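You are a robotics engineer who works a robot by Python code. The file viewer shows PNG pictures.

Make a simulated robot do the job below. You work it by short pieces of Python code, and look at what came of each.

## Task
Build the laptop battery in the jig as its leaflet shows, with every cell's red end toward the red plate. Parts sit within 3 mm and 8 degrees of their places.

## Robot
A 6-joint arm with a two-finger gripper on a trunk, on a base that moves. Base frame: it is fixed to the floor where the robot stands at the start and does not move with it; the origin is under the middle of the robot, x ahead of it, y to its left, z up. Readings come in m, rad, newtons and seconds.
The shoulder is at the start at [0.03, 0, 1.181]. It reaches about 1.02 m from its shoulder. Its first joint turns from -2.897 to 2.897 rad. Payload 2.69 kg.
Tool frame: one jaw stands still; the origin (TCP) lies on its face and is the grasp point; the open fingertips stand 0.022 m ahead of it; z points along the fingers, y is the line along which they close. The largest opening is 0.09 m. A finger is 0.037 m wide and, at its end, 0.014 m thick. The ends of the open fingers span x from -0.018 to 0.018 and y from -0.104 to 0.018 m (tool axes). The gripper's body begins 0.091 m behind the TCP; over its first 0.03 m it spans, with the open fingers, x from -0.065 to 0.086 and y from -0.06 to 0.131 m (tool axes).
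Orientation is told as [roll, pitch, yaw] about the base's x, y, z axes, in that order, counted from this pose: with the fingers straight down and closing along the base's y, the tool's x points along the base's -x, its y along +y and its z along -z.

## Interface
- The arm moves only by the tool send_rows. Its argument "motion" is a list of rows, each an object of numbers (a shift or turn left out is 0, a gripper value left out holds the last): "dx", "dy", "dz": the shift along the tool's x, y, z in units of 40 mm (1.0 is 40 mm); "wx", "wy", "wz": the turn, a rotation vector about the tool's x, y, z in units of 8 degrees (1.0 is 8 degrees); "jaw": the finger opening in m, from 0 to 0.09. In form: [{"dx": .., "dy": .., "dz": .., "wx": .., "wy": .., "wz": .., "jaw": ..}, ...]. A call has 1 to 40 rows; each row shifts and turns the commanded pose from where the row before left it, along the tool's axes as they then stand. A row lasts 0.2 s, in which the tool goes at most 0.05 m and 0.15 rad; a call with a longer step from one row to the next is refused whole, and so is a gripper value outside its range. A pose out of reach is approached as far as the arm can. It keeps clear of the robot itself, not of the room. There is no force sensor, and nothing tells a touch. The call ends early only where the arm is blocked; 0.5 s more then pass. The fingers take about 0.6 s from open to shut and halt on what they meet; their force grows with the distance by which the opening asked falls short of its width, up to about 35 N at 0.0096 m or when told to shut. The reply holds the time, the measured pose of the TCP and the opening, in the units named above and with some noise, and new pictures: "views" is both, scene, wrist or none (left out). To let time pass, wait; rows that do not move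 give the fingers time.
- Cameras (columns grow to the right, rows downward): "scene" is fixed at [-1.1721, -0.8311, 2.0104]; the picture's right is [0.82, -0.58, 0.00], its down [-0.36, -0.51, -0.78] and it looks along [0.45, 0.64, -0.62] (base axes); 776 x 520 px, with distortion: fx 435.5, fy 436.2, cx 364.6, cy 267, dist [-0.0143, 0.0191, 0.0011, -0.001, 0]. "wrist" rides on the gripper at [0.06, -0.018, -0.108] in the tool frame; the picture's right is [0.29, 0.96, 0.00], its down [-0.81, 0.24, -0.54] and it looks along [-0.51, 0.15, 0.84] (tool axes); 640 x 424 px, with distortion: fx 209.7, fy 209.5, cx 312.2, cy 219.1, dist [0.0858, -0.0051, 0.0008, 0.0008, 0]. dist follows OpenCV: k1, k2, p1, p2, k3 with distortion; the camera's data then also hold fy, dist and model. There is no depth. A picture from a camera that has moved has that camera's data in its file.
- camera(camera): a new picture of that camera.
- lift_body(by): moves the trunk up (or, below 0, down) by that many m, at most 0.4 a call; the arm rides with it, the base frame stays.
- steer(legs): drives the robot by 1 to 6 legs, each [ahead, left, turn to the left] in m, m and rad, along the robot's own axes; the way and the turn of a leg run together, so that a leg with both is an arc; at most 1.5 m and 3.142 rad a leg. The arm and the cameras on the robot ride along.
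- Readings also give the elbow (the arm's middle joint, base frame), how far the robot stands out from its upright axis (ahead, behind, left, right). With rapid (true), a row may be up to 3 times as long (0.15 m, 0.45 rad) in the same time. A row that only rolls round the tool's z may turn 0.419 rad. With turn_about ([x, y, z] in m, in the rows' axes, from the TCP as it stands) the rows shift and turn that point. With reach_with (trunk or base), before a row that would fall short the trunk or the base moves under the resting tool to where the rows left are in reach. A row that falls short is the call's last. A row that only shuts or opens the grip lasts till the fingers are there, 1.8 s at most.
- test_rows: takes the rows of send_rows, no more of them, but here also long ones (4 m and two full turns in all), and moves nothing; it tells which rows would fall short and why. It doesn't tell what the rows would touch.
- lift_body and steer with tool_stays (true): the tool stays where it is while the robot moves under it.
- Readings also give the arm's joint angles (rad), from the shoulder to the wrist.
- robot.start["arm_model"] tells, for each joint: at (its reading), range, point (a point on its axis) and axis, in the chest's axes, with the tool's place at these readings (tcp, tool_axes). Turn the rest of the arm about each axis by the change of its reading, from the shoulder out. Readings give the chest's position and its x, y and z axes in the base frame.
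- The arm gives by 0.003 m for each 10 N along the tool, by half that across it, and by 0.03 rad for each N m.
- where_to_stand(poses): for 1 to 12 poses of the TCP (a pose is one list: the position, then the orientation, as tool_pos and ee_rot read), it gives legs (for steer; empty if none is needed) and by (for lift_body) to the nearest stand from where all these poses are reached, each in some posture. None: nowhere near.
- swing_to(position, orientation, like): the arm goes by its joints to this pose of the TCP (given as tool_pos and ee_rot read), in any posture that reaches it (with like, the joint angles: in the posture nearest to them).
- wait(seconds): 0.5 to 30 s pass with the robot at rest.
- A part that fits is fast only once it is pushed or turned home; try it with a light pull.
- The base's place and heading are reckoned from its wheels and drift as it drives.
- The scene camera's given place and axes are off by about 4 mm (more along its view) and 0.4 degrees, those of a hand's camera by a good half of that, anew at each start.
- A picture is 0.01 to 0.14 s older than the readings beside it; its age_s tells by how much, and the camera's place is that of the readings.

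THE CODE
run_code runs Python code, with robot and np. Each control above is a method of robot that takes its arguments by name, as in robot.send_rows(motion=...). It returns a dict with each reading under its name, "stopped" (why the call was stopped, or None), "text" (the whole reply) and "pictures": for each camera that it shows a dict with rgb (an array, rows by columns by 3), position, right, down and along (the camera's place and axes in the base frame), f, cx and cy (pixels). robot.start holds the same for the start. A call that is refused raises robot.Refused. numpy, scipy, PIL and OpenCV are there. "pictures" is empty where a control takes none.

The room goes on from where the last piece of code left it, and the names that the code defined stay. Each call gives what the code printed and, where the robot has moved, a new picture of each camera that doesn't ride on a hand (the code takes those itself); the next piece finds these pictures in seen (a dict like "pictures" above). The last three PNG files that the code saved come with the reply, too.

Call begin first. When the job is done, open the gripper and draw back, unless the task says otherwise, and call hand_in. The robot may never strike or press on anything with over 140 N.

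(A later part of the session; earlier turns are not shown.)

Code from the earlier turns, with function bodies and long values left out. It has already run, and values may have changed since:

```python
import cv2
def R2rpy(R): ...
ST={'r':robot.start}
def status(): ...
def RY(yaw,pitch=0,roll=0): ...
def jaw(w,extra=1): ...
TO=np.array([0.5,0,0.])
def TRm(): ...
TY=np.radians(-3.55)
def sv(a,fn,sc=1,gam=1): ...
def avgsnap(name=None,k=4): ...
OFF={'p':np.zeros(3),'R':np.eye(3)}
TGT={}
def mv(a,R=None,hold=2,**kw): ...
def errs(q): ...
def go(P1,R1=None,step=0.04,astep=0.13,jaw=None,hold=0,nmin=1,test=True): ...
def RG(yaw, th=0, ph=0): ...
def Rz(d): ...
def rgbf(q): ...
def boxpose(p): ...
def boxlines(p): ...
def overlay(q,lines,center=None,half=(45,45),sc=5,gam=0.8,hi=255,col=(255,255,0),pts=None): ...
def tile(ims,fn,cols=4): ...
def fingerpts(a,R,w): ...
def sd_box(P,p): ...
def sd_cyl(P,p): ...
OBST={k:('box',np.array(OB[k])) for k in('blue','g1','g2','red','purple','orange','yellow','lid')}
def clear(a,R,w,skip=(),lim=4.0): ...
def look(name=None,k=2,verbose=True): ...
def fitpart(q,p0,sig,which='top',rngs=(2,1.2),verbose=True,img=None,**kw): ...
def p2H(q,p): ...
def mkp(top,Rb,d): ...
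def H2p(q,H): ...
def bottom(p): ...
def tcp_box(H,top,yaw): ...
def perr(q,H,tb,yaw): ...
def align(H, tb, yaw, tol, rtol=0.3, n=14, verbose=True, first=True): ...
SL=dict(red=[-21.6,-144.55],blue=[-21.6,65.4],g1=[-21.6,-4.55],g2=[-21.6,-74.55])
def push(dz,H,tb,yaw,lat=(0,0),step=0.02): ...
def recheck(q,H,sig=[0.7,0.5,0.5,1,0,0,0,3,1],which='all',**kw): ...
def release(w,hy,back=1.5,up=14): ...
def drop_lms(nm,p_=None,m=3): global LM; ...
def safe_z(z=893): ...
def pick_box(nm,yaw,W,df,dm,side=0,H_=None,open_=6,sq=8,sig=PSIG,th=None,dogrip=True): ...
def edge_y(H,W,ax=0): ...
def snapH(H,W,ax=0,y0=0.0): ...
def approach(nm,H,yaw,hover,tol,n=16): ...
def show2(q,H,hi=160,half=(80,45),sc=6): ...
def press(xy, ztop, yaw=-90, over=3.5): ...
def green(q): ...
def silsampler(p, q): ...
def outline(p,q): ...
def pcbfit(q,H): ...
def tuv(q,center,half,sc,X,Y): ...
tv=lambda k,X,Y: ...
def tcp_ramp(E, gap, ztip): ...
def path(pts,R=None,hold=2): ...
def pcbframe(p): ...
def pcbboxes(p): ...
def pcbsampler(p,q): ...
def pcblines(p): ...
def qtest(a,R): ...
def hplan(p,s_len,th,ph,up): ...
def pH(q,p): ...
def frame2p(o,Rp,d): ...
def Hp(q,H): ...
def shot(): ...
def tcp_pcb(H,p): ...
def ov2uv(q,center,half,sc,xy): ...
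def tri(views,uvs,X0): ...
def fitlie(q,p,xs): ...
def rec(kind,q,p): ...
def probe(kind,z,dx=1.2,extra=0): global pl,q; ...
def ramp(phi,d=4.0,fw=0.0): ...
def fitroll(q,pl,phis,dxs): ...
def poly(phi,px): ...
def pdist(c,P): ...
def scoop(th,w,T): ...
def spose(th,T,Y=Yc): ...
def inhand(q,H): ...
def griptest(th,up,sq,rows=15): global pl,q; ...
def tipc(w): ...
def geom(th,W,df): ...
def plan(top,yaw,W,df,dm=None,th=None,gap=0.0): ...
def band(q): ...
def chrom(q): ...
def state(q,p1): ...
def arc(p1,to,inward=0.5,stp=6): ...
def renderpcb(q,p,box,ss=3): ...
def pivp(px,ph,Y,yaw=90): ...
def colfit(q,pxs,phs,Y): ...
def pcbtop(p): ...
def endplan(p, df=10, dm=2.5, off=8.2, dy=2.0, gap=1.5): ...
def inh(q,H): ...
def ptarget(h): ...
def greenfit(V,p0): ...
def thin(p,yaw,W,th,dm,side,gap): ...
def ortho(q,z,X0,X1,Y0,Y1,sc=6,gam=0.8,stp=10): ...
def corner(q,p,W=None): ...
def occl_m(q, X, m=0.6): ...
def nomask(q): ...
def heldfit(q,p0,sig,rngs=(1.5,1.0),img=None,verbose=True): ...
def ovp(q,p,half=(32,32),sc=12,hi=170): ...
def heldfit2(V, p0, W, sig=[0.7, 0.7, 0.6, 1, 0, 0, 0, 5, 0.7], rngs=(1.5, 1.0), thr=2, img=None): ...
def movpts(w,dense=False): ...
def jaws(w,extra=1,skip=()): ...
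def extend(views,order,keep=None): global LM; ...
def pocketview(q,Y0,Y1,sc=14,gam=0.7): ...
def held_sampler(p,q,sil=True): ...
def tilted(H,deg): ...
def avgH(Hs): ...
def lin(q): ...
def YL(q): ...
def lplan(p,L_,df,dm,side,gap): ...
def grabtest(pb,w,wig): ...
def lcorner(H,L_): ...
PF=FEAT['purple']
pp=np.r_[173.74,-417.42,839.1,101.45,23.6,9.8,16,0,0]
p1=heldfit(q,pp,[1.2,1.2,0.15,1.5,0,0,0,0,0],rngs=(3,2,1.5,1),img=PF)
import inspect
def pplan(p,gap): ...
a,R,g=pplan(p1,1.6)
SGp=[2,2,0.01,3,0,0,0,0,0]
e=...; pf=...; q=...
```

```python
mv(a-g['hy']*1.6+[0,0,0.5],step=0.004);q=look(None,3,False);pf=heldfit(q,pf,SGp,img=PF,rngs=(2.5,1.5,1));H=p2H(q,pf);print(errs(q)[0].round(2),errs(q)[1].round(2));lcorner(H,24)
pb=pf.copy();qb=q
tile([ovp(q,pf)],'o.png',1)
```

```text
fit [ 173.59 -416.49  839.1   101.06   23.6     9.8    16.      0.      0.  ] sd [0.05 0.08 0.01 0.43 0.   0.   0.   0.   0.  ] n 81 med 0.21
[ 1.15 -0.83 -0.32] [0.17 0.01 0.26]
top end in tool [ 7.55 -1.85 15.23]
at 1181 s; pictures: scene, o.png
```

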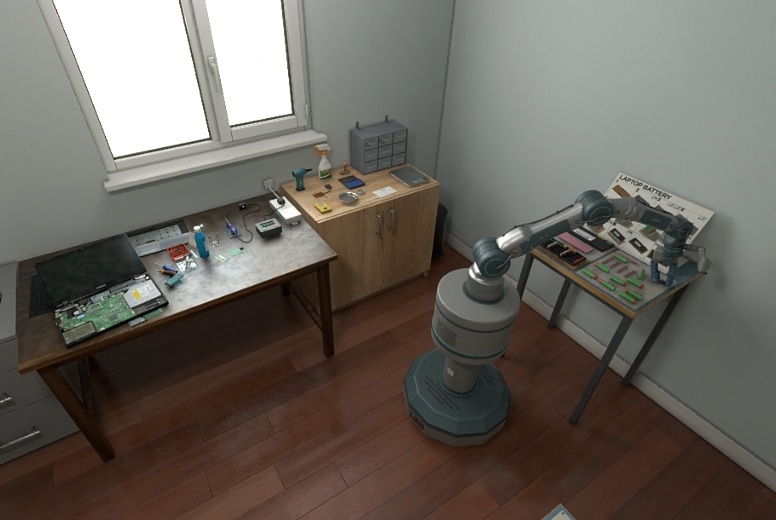

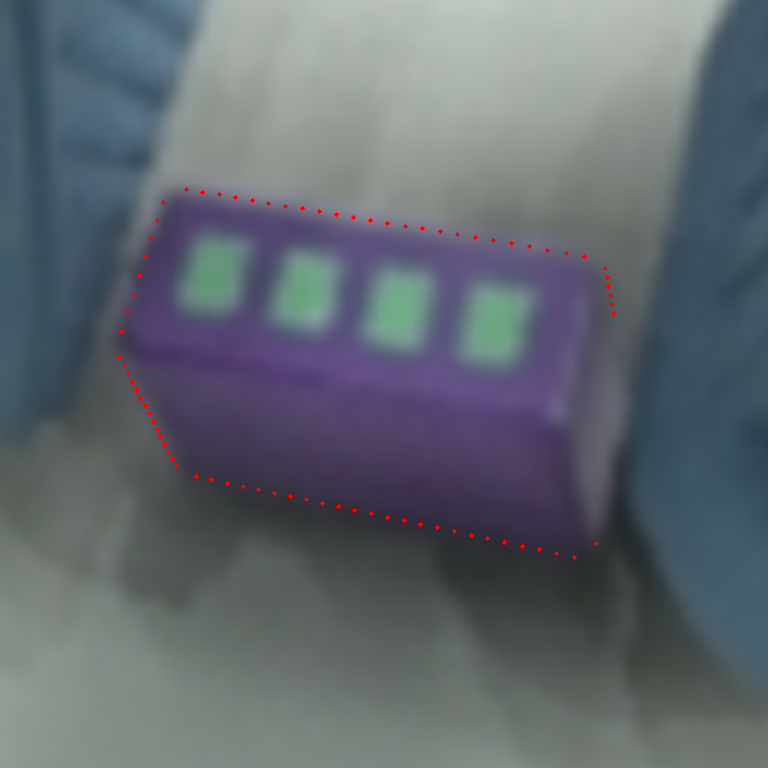

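```python
mv(a-g['hy']*2.7+[0,0,0.0],step=0.004);q=look(None,3,False);pf=heldfit(q,pf,SGp,img=PF,rngs=(2.5,1.5,1));H=p2H(q,pf);print(errs(q)[0].round(2),errs(q)[1].round(2));lcorner(H,24)
pb=pf.copy();qb=q;Hb=H
print('grip',jaw((g['w']-4)*1e-3,2));qa=look(None,3,False)
SGh=[2,2,0.5,4,0,0,0,5,5]
pa=heldfit(qa,H2p(qa,Hb),SGh,img=PF,rngs=(2.5,1.5,1));Ha=p2H(qa,pa);lcorner(Ha,24)
a1=TGT['a']+[0,0,4];mv(a1,step=0.003);mv(a1+[0,0,4],step=0.02,hold=0);mv(a1,step=0.02)
q=look(None,3,False);pe=H2p(q,Ha);pf=heldfit(q,pe,SGh,img=PF,rngs=(2.5,1.5,1));H=p2H(q,pf);lcorner(H,24);print('w',q['jaw'],(bottom(pf)-bottom(pe)).round(2))
tile([ovp(qa,pa),ovp(q,pf)],'o.png',2)
```

```text
fit [ 173.57 -417.02  839.1   100.69   23.6     9.8    16.      0.      0.  ] sd [0.05 0.09 0.01 0.43 0.   0.   0.   0.   0.  ] n 87 med 0.3
[ 1.03 -1.52 -0.14] [0.19 0.07 0.31]
top end in tool [ 7.59 -0.82 15.14]
grip 0.0227
fit [ 173.65 -418.14  839.37  100.62   23.6     9.8    16.     -0.07   -2.35] sd [0.23 0.31 0.49 0.69 0.   0.   0.   0.63 1.34] n 75 med 0.17
top end in tool [ 7.32 -0.27 15.8 ]
fit [ 172.73 -417.31  842.54  100.05   23.6     9.8    16.     -0.36   -3.4 ] sd [0.23 0.32 0.48 0.65 0.   0.   0.   0.59 1.27] n 75 med 0.32
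top end in tool [ 7.16 -0.25 16.18]
w 0.0227 [ 0.02  0.17 -0.13]
at 1185 s; pictures: scene, o.png
```

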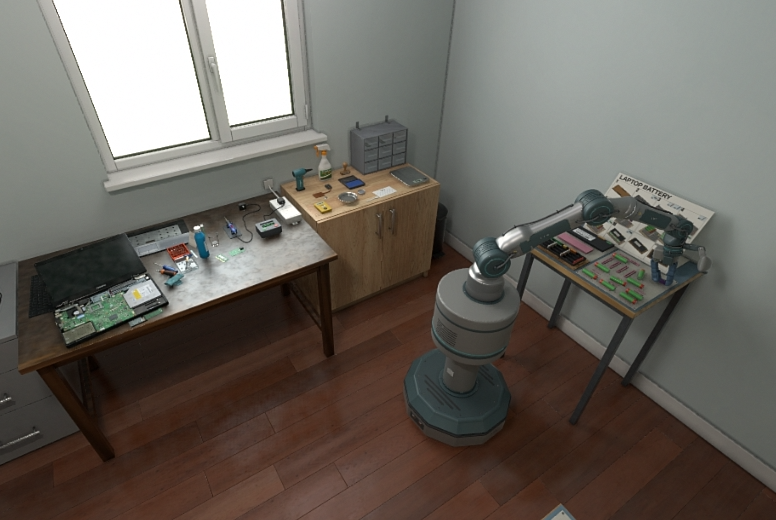

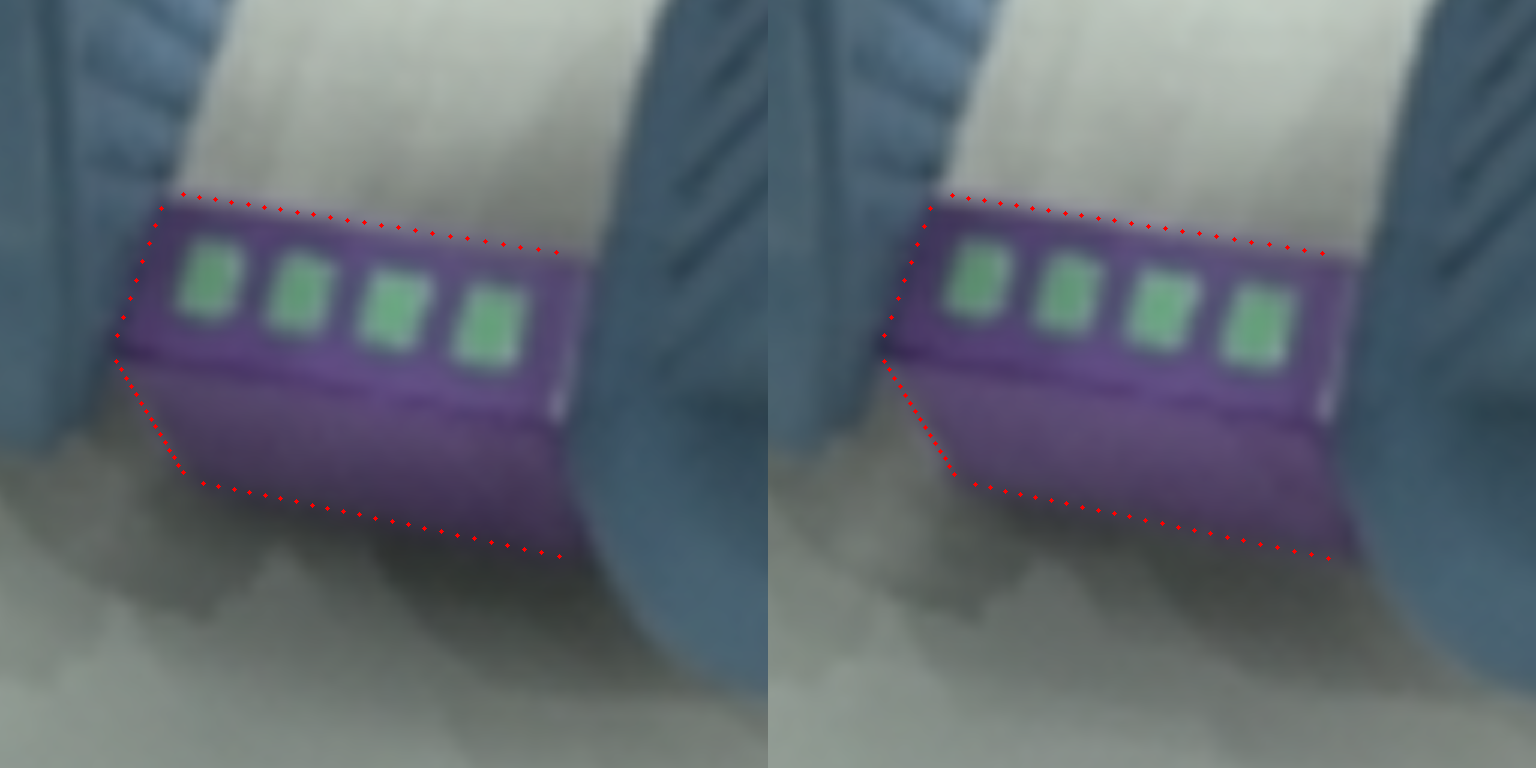

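```python
H=avgH([Ha,H]);OBST.pop('purple')
a0=TGT['a'].copy()
wps=[([a0[0],a0[1],890],-168.6),([120,-380,892],-150),([90,-300,892],-100),([60,-220,892],-50),([35,-160,892],0)]
for p_,y_ in wps: print(p_,y_,clear(np.array(p_,float),RG(y_,14),23))
mv(wps[0][0],step=0.012)
for p_,y_ in wps[1:]:
    mv(p_,RG(y_,14),step=0.02,astep=0.08,hold=0);print(ST['r']['width'],np.round(ST['r']['joints'],2) if 'joints' in ST['r'] else '')
mv(TGT['a'])
q=look(None,3,True);pe=H2p(q,H);pf=heldfit(q,pe,SGh,img=PF,rngs=(2.5,1.5,1));H2=p2H(q,pf);lcorner(H2,24);print('w',q['jaw'],(bottom(pf)-bottom(pe)).round(2))
tile([ovp(q,pe),ovp(q,pf)],'o.png',2)
```

```text
[np.float64(166.75794734211385), np.float64(-426.087963422669), 890] -168.6 []
[120, -380, 892] -150 []
[90, -300, 892] -100 []
[60, -220, 892] -50 []
[35, -160, 892] 0 []
0.0187 
0.0187 
0.0187 
0.0187 
inl 167 T [  30.72 -161.22  891.3 ] rpyT [13.88 -0.21 -0.05] sd [0.05 0.08 0.12] vs reading [-1.3  0.9  1.3] vs cmd [-1.6  0.9  2.4] w 0.0187
Traceback (most recent call last):
  File "code179", line 9, in <module>
    q=look(None,3,True);pe=H2p(q,H);pf=heldfit(q,pe,SGh,img=PF,rngs=(2.5,1.5,1));H2=p2H(q,pf);lcorner(H2,24);print('w',q['jaw'],(bottom(pf)-bottom(pe)).round(2))
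                                       ~~~~~~~^^^^^^^^^^^^^^^^^^^^^^^^^^^^^^^^^^
  File "code141", line 17, in heldfit
    return fitgen([nomask(v) for v in (q if isinstance(q,list) else [q])],held_sampler,p0,sig,rngs=rngs,img=img,verbose=verbose,thr=2)
  File "code44", line 60, in fitgen
    s_=least_squares(res,p[fr],diff_step=None,x_scale=1.0,max_nfev=15);p[fr]=s_.x
  File "code44", line 57, in res
    r=np.concatenate([((pjT(q,f(pp)[0][ok])-m)*nr).sum(1)*w for q,f,m,nr,ok,w in D])/0.35
      ~~~~~~~~~~~~~~^^^^^^^^^^^^^^^^^^^^^^^^^^^^^^^^^^^^^^^^^^^^^^^^^^^^^^^^^^^^^^^^
ValueError: need at least one array to concatenate
at 1196 s; pictures: scene
```

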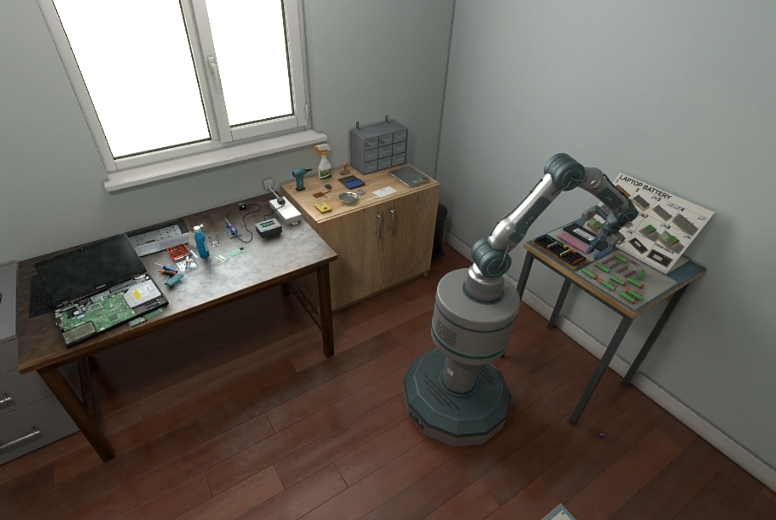

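```python
S=[robot.camera(camera='scene')['pictures']['scene'] for i in range(6)]
im=np.mean([s['rgb'].astype(float) for s in S],0)
sv(im[380:480,540:680],'a.png',10,0.6)
sv(im[160:340,510:720],'b.png',7,0.8)
sv(rgbf(q)[::-1,::-1],'c.png',2,0.8)
print(ST['r'].keys());print(ST['r']['text'])
```

```text
dict_keys(['stopped', 'text', 'time', 'tool_pos', 'ee_rot', 'width', 'joint angles', 'elbow', "joints allow a turn about the tool's z of", 'trunk travel left (down, up)', 'robot x, y, heading', 'stands out', 'chest position', 'chest axes', 'pictures'])
time: 1196.3
tool_pos: [0.522, -0.1637, 0.89]
ee_rot: [0.242, -0.003, -0.063]
width: 0.0187
joint angles: [0.424, 0.436, 0.0, 1.773, 0.267, 1.028, -0.511]
elbow: [0.2189, -0.0842, 1.3177]
joints allow a turn about the tool's z of: [3.491, -2.443]
trunk travel left (down, up): [-0.034, 0.506]
robot x, y, heading: [0.0018, 0.0009, -0.0]
stands out: [0.603, 0.27, 0.27, 0.282]
chest position: [0.0028, -0.0006, 0.9639]
chest axes: [[1.0, 0.0, -0.0027], [0.0, 1.0, 0.001], [0.0027, -0.001, 1.0]]
at 1196 s; pictures: a.png, b.png, c.png
```

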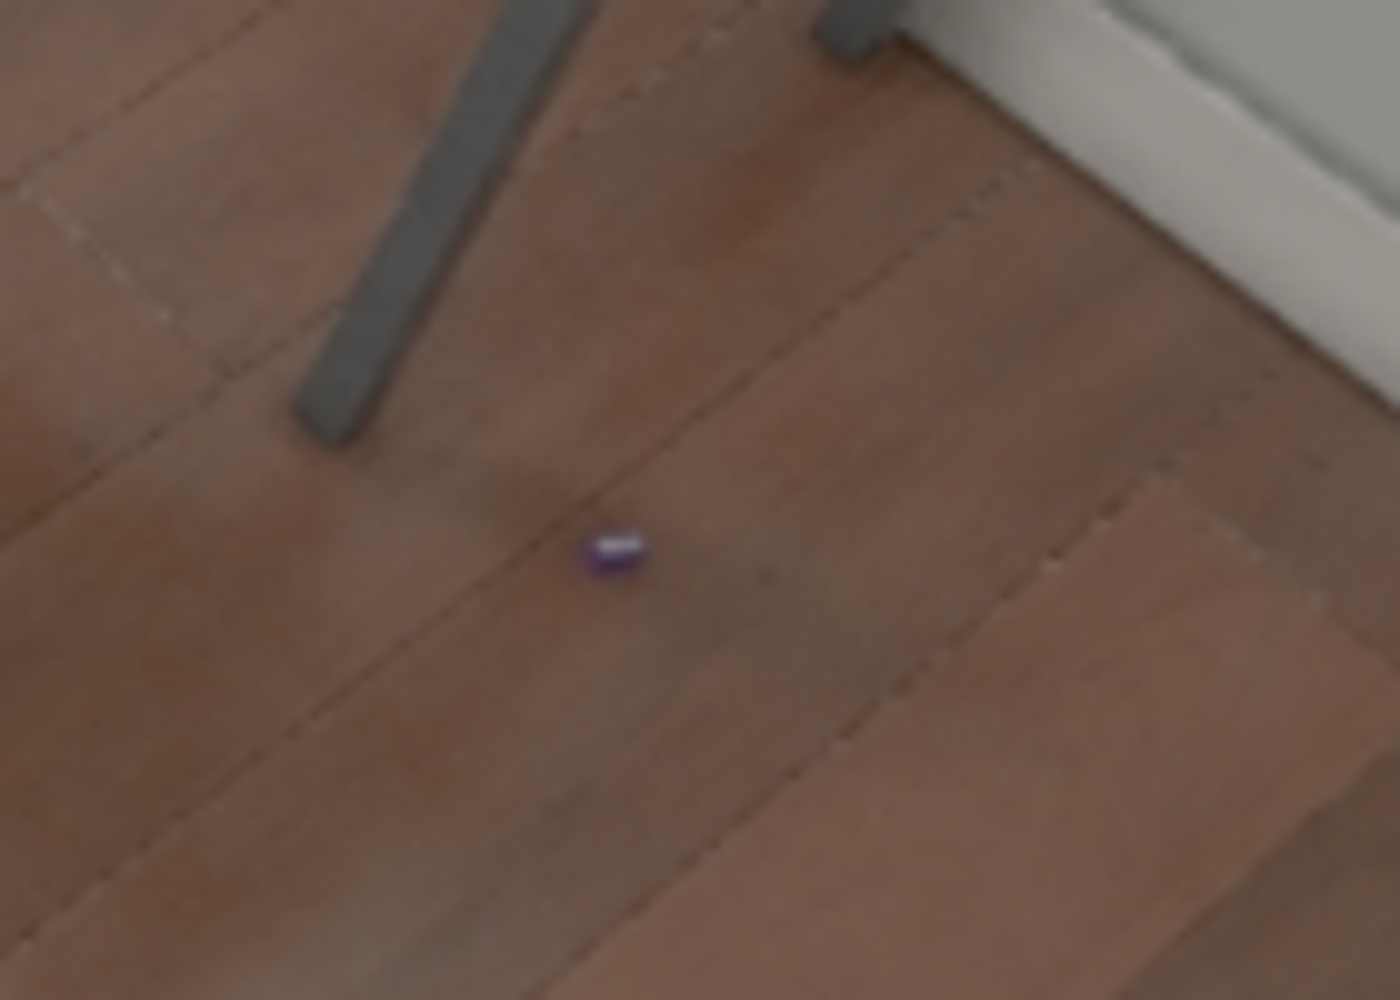

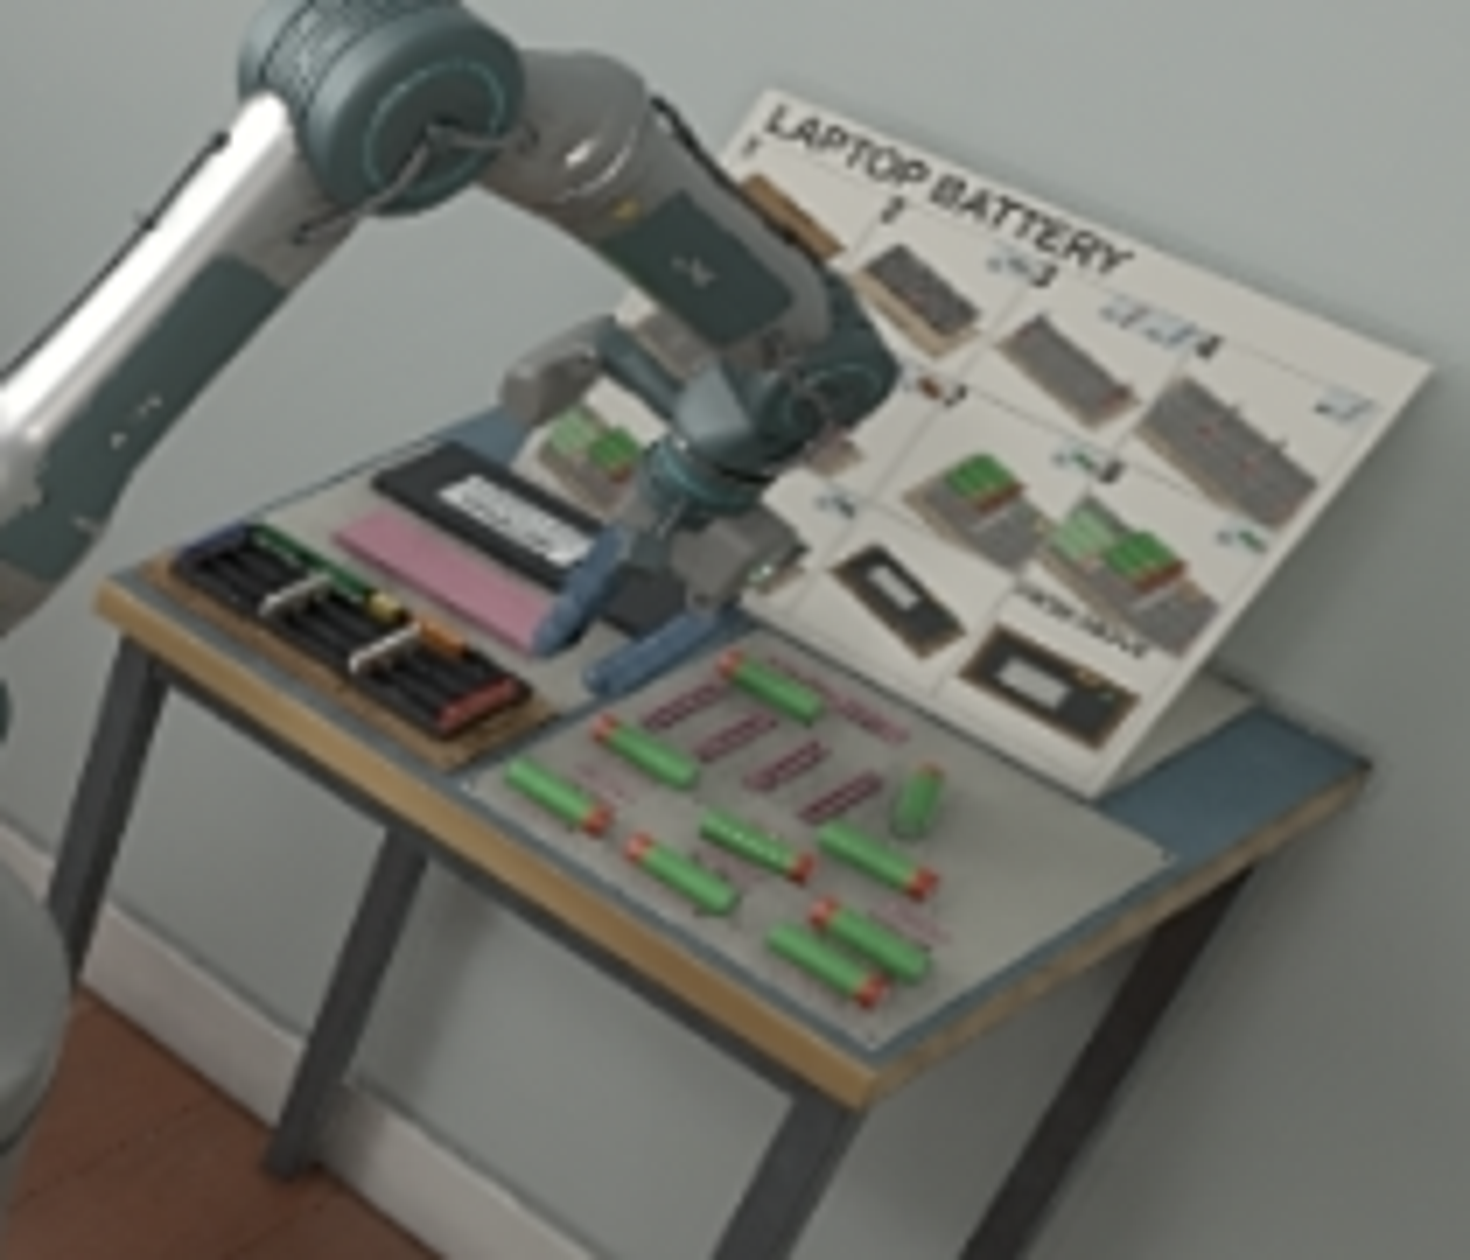

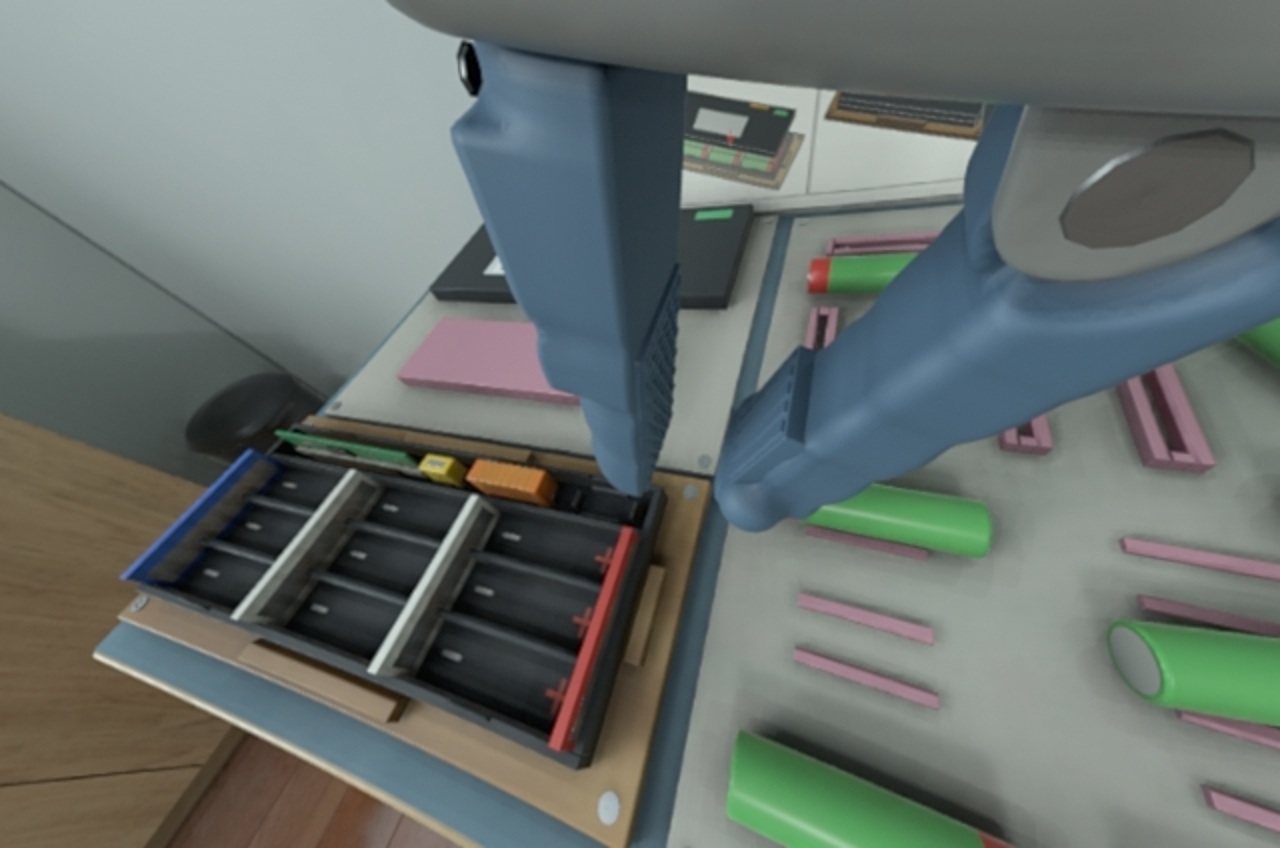

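```python
s=S[0];print({k:v for k,v in s.items() if k!='rgb'})
def sray(u,v,s=s):
    K=np.array([[435.5,0,364.6],[0,436.2,267],[0,0,1]]);x=cv2.undistortPoints(np.array([[[u,v]]],float),K,np.array([-0.0143,0.0191,0.0011,-0.001,0]))[0,0]
    return np.array(s['position']),x[0]*np.array(s['right'])+x[1]*np.array(s['down'])+np.array(s['along'])
def sfloor(u,v,z=0):
    C,d=sray(u,v);return C+d*(z-C[2])/d[2]
for nm,(u,v,z) in dict(purple=(601.0,434.8,0.008),legNR=(572.5,422,0),legFR=(624.5,384.5,0),legL=(551.5,327,0),wall1=(630,383,0),wall2=(679,421,0)).items(): print(nm,sfloor(u,v,z).round(3))
PFL=sfloor(601,434.8,0.008)
for rpy in ([0,0,0],[0,0,-1.57],[0,0,1.57],[0,0,3.14],[0,-0.3,0],[0,0.3,0],[0,-0.5,-1.0]):
    try: print(rpy,robot.where_to_stand(poses=[[PFL[0],PFL[1],0.02]+rpy])['text'])
    except Exception as e: print(rpy,e)
print(robot.start['arm_model'])
```

```text
{'position': array([-1.1721, -0.8311,  2.0104]), 'right': array([ 0.8166, -0.5772,  0.    ]), 'down': array([-0.3584, -0.507 , -0.7839]), 'along': array([ 0.4525,  0.6402, -0.6209]), 'f': 435.5, 'cx': 364.6, 'cy': 267.0, 'fy': 436.2, 'dist': array([-0.0143,  0.0191,  0.0011, -0.001 ,  0.    ]), 'model': 'radial', 'age_s': 0.063}
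purple [ 0.475 -0.548  0.008]
legNR [ 0.428 -0.422  0.   ]
legFR [ 0.869 -0.45   0.   ]
legL [0.91  0.057 0.   ]
wall1 [ 0.904 -0.463  0.   ]
wall2 [ 0.882 -0.734  0.   ]
[0, 0, 0] legs: None
by: None
[0, 0, -1.57] legs: None
by: None
[0, 0, 1.57] legs: None
by: None
[0, 0, 3.14] legs: None
by: None
[0, -0.3, 0] legs: None
by: None
[0, 0.3, 0] legs: None
by: None
[0, -0.5, -1.0] legs: None
by: None
{'at': [0.96796, 0.13701, 0.0, 2.18986, -0.00401, 0.81245, -0.96447], 'range': [[-2.86234, 2.86234], [-1.46608, 2.05949], [0.0, 0.0], [0.03491, 2.56563], [-2.86234, 2.86234], [-2.00713, 2.00713], [-3.00197, 3.00197]], 'point': [[0.0286, 0.0014, -0.1724], [0.0284, 0.0017, 0.0007], [0.0377, -0.0119, 0.1213], [0.0815, -0.0757, 0.3973], [0.1464, -0.1699, 0.3441], [0.2516, -0.3227, 0.1697], [0.2516, -0.323, 0.0997]], 'axis': [[0.0013, -0.0014, -1.0], [0.8237, 0.567, 0.0003], [0.0, 0.0, 0.0], [0.8237, 0.567, 0.0003], [0.4134, -0.6002, -0.6847], [0.8222, 0.5693, -0.0026], [0.0002, -0.0048, -1.0]], 'slides': [False, False, False, False, False, False, False], 'tcp': [0.2517, -0.3239, -0.0683], 'tool_axes': [[-1.0, 0.0007, -0.0002], [0.0007, 1.0, -0.0048], [0.0002, -0.0048, -1.0]]}
at 1196 s; pictures: scene
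```

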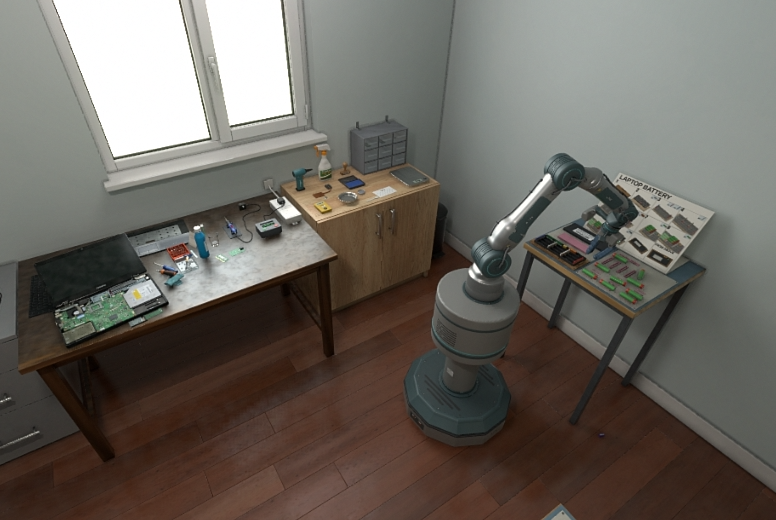

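```python
for z in (0.06,0.08,0.09,0.095,0.10,0.11,0.13):
    print(z,robot.where_to_stand(poses=[[PFL[0],PFL[1],z,0,0,0]])['text'].replace('\n',' '))
sv(im[130:350,10:450],'a.png',4,0.8)
sv(im[300:520,380:640],'b.png',6,0.6)
import time
```

```text
0.06 legs: None by: None
0.08 legs: None by: None
0.09 legs: None by: None
0.095 legs: None by: None
0.1 legs: None by: None
0.11 legs: None by: None
0.13 legs: [[0.15, -0.6, 0.0]] by: 0.0
at 1196 s; pictures: scene, a.png, b.png
```

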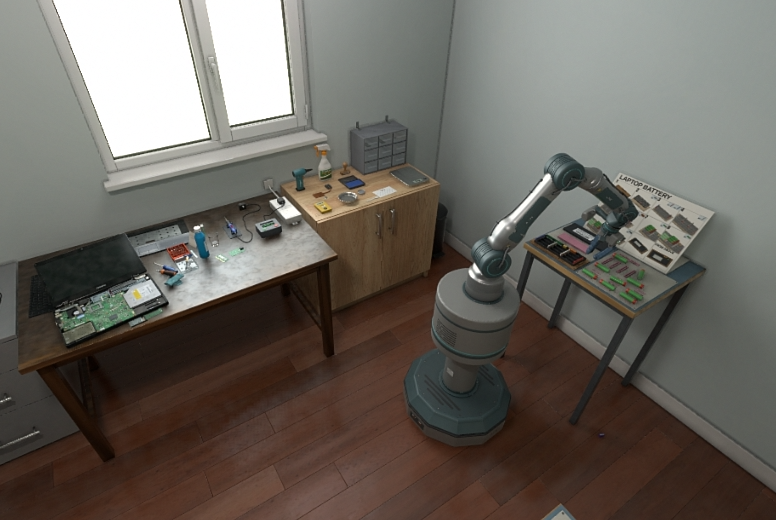

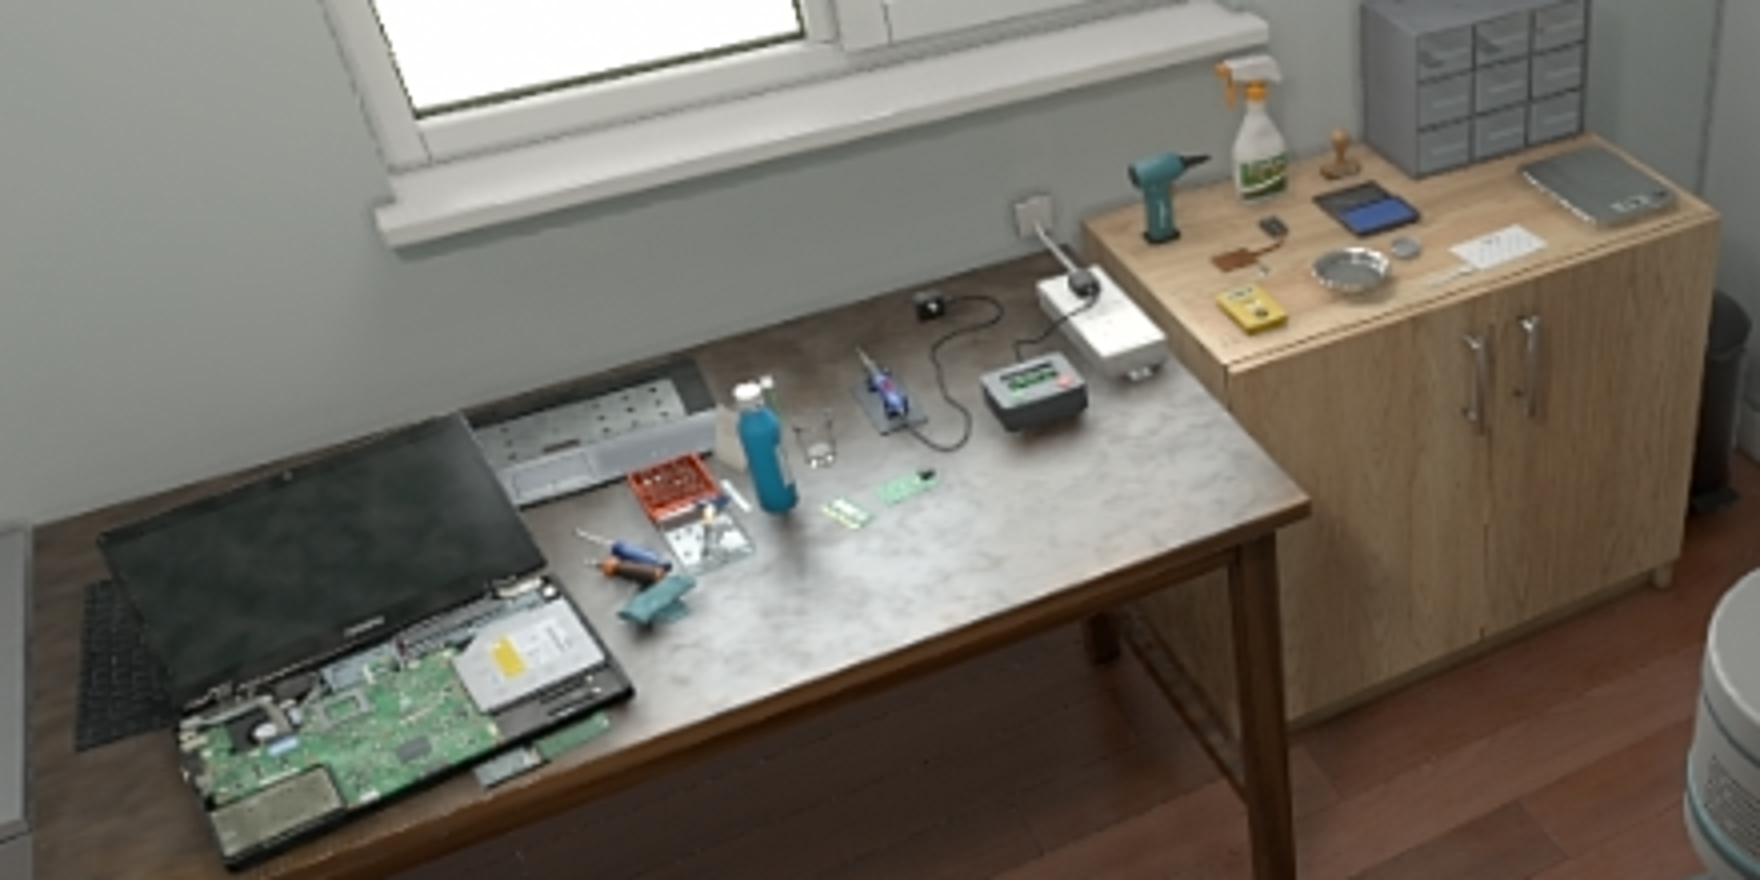

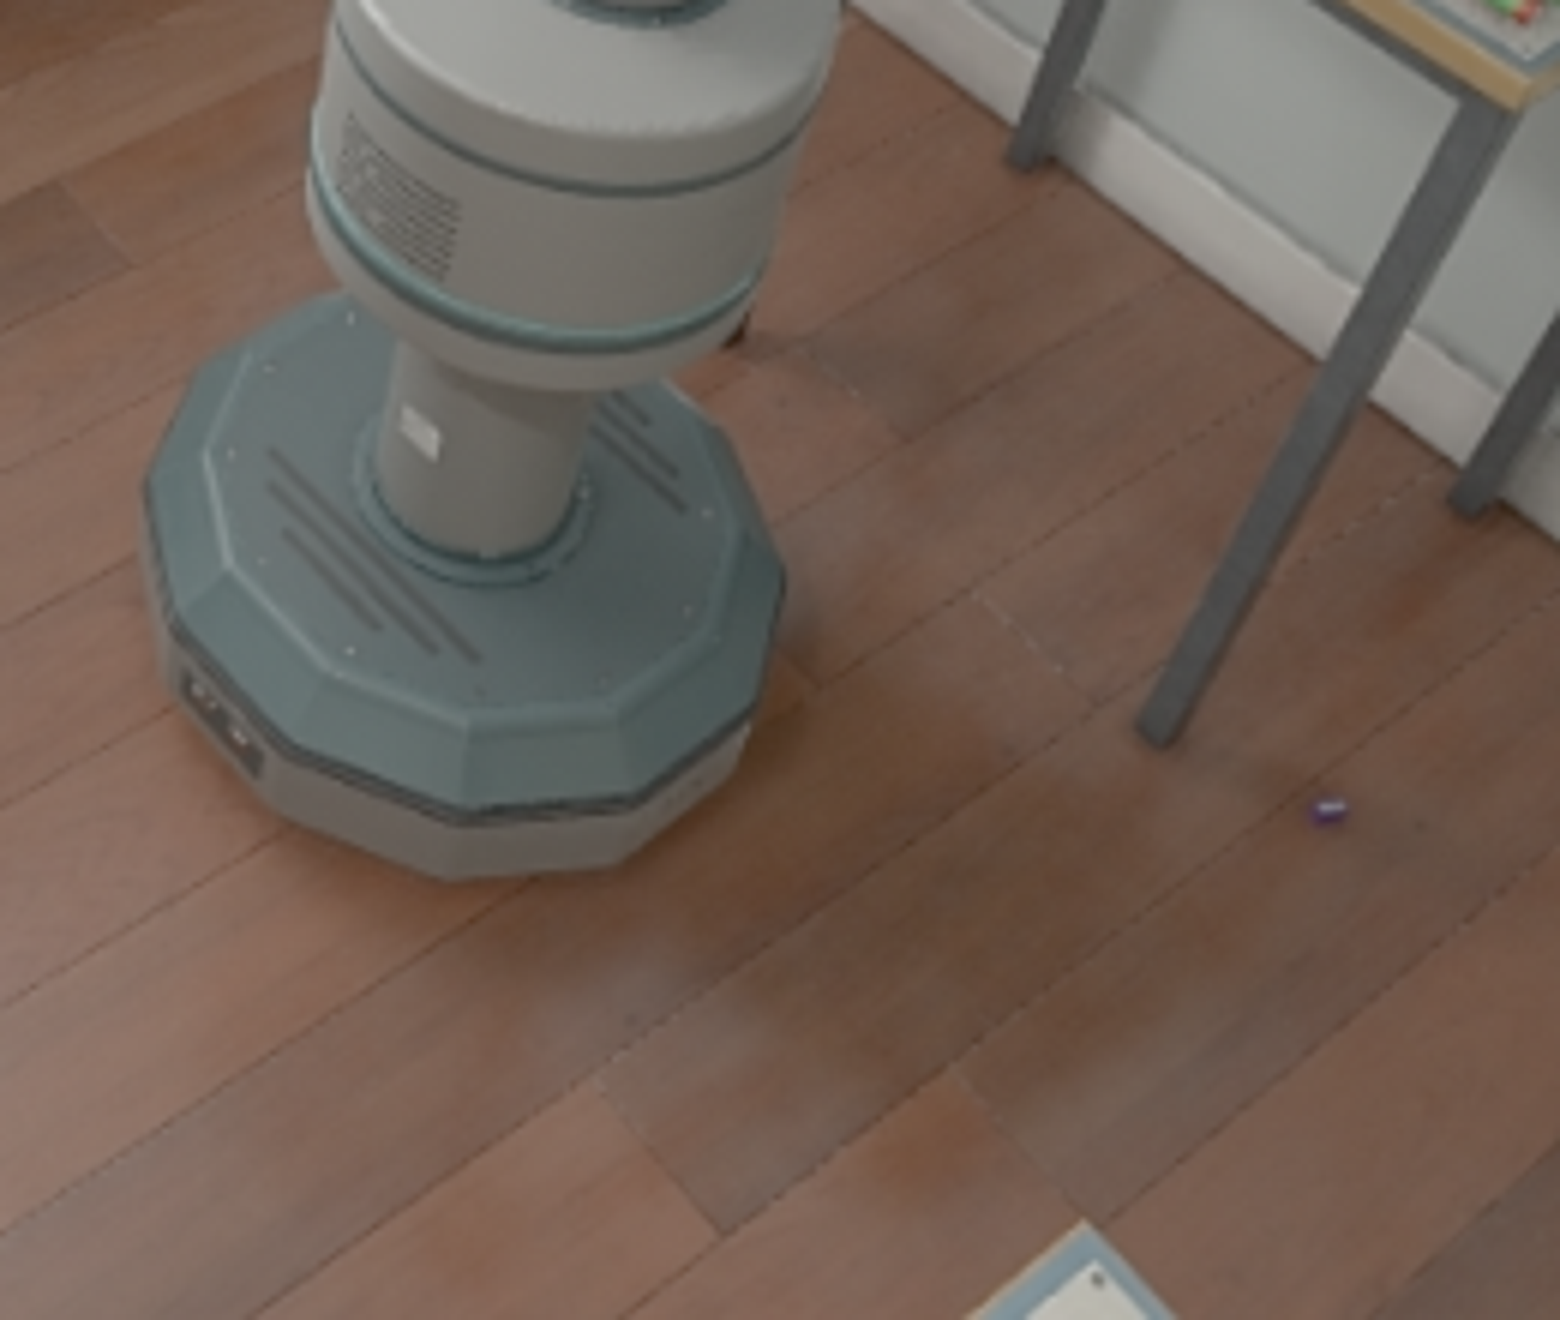

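```python
print(sfloor(560.5,503,0.82),sfloor(541,519,0.82),sfloor(575,519,0.82),TO,TY)
LOG=['purple slipped out in transit and fell to the floor']
mv([20,-160,1000],RG(0,0),hold=0)
jaw(0.05)
def Rw(yaw,pitch=0,roll=0): return RY(yaw,pitch,roll)
go([0.40,-0.30,1.15],Rw(-35),hold=0);go([0.15,-0.47,1.15],Rw(-72),hold=2);status()
v1=avgsnap(None,2);sv(rgbf(v1)[::-1,::-1],'a.png',2,0.8)
```

```text
[-0.4583 -0.7114  0.82  ] [-0.5326 -0.7065  0.82  ] [-0.4617 -0.7563  0.82  ] [0.5 0.  0. ] -0.061959188445798695
t 1203.2 pos [ 0.1539 -0.4698  1.1522] rpy [  0.06  -0.29 -71.45] w 0.0501 q [ 1.32  0.17  0.    1.42  0.    1.55 -0.07]
at 1203 s; pictures: scene, a.png
```

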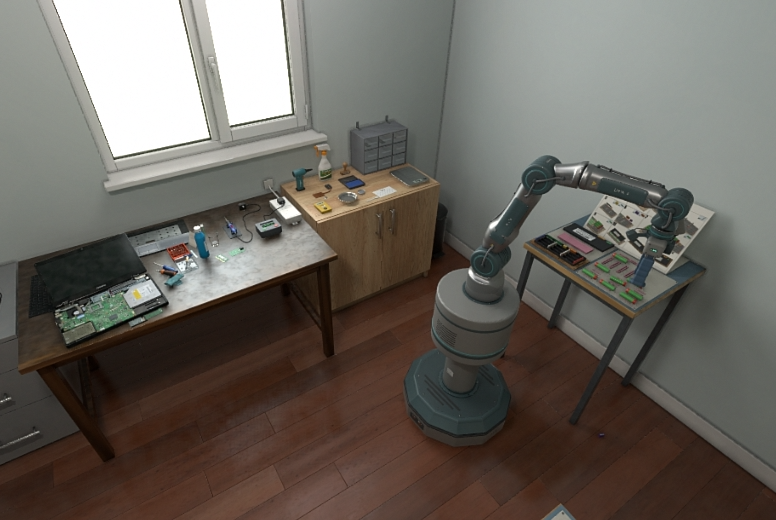

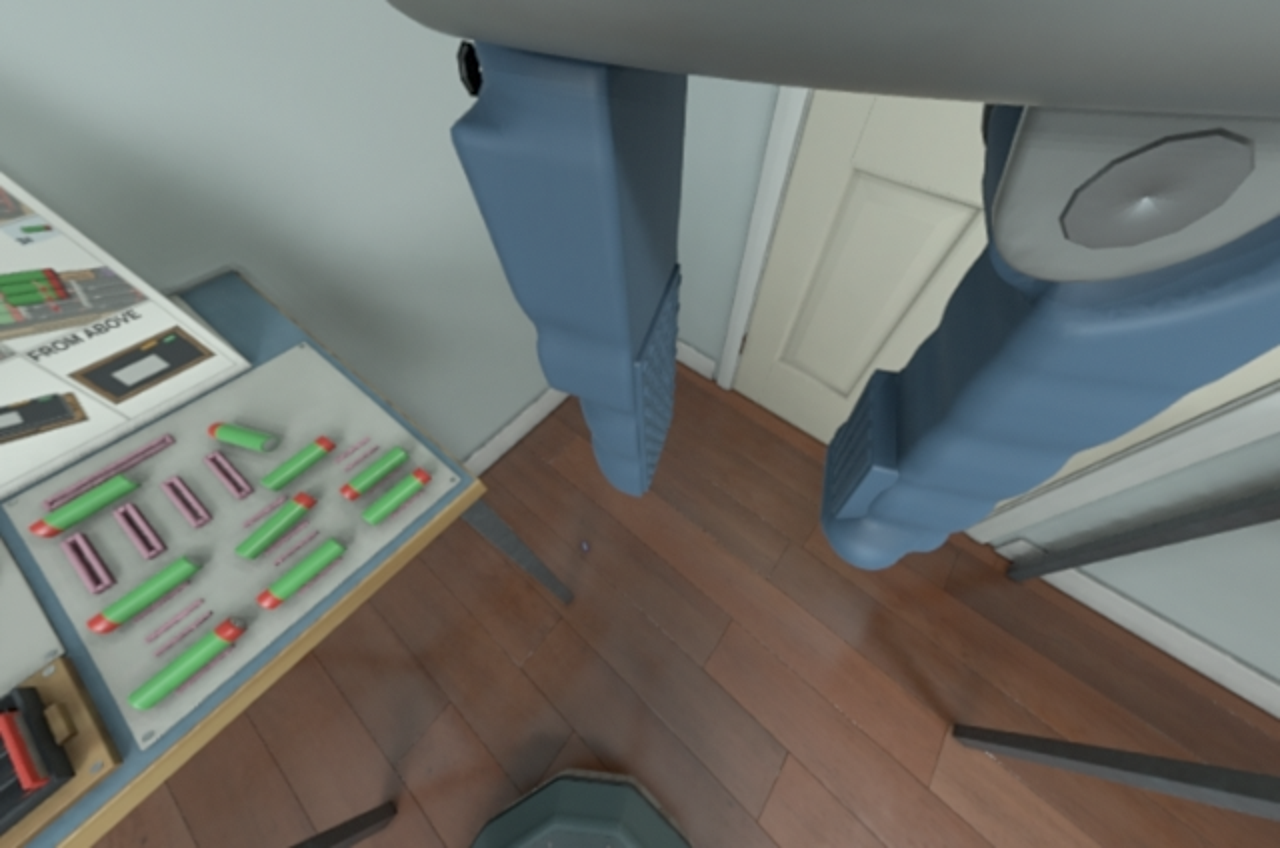

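```python
go([-0.15,-0.50,1.17],Rw(-105),hold=0);go([-0.38,-0.42,1.17],Rw(-132),hold=2);status()
v2=avgsnap(None,2);sv(rgbf(v2)[::-1,::-1],'a.png',2,0.8)
```

```text
WARN off by [ 0.0051 -0.0091  0.0024]
t 1208.1 pos [-0.3749 -0.4291  1.1724] rpy [   0.4    -0.23 -131.32] w 0.0501 q [ 2.33  0.49  0.    0.89  0.01  1.76 -0.04]
at 1208 s; pictures: scene, a.png
```

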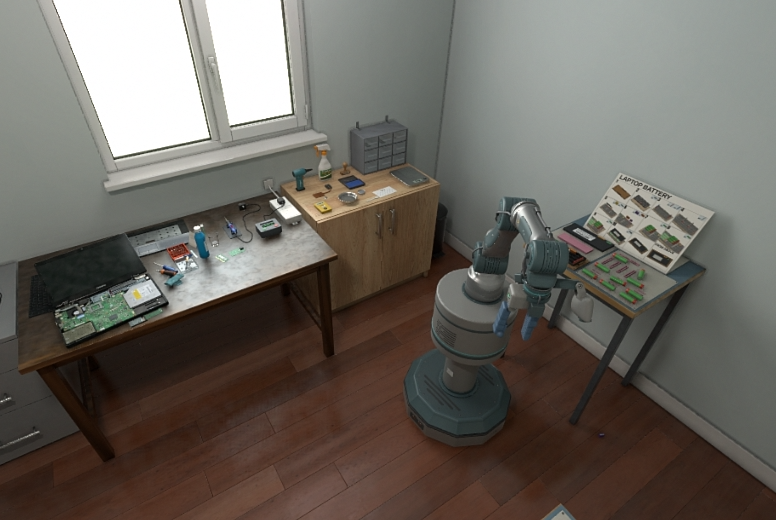

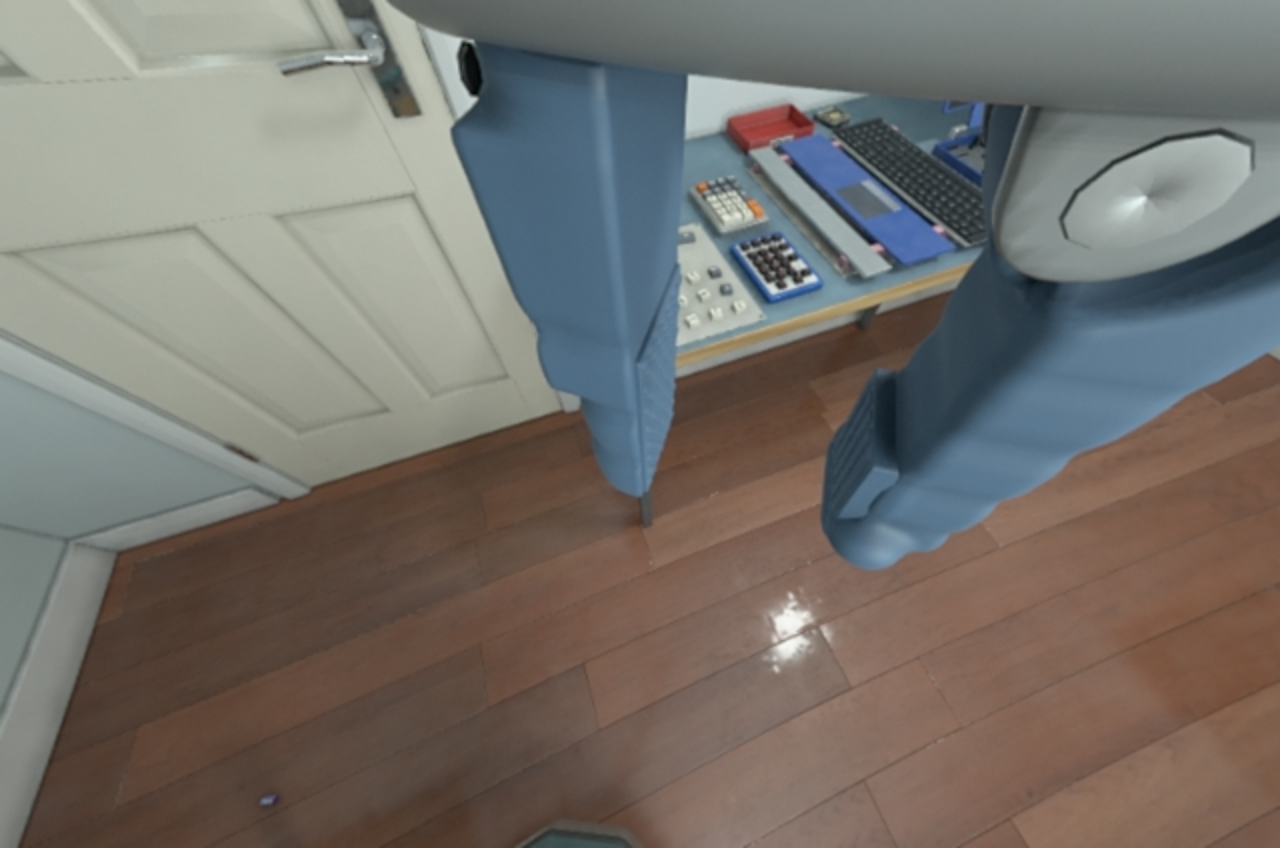

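```python
go([-0.47,-0.52,1.12],Rw(-132,-15),hold=2);jaw(0.09);status()
v3=avgsnap(None,2);sv(rgbf(v3)[::-1,::-1],'a.png',2.5,0.8)
```

```text
WARN off by [ 0.0029 -0.014  -0.0011]
t 1210.4 pos [-0.4667 -0.5339  1.1187] rpy [   0.34  -15.47 -131.49] w 0.0902 q [ 2.33  0.73  0.    0.64  0.01  1.49 -0.03]
at 1210 s; pictures: scene, a.png
```

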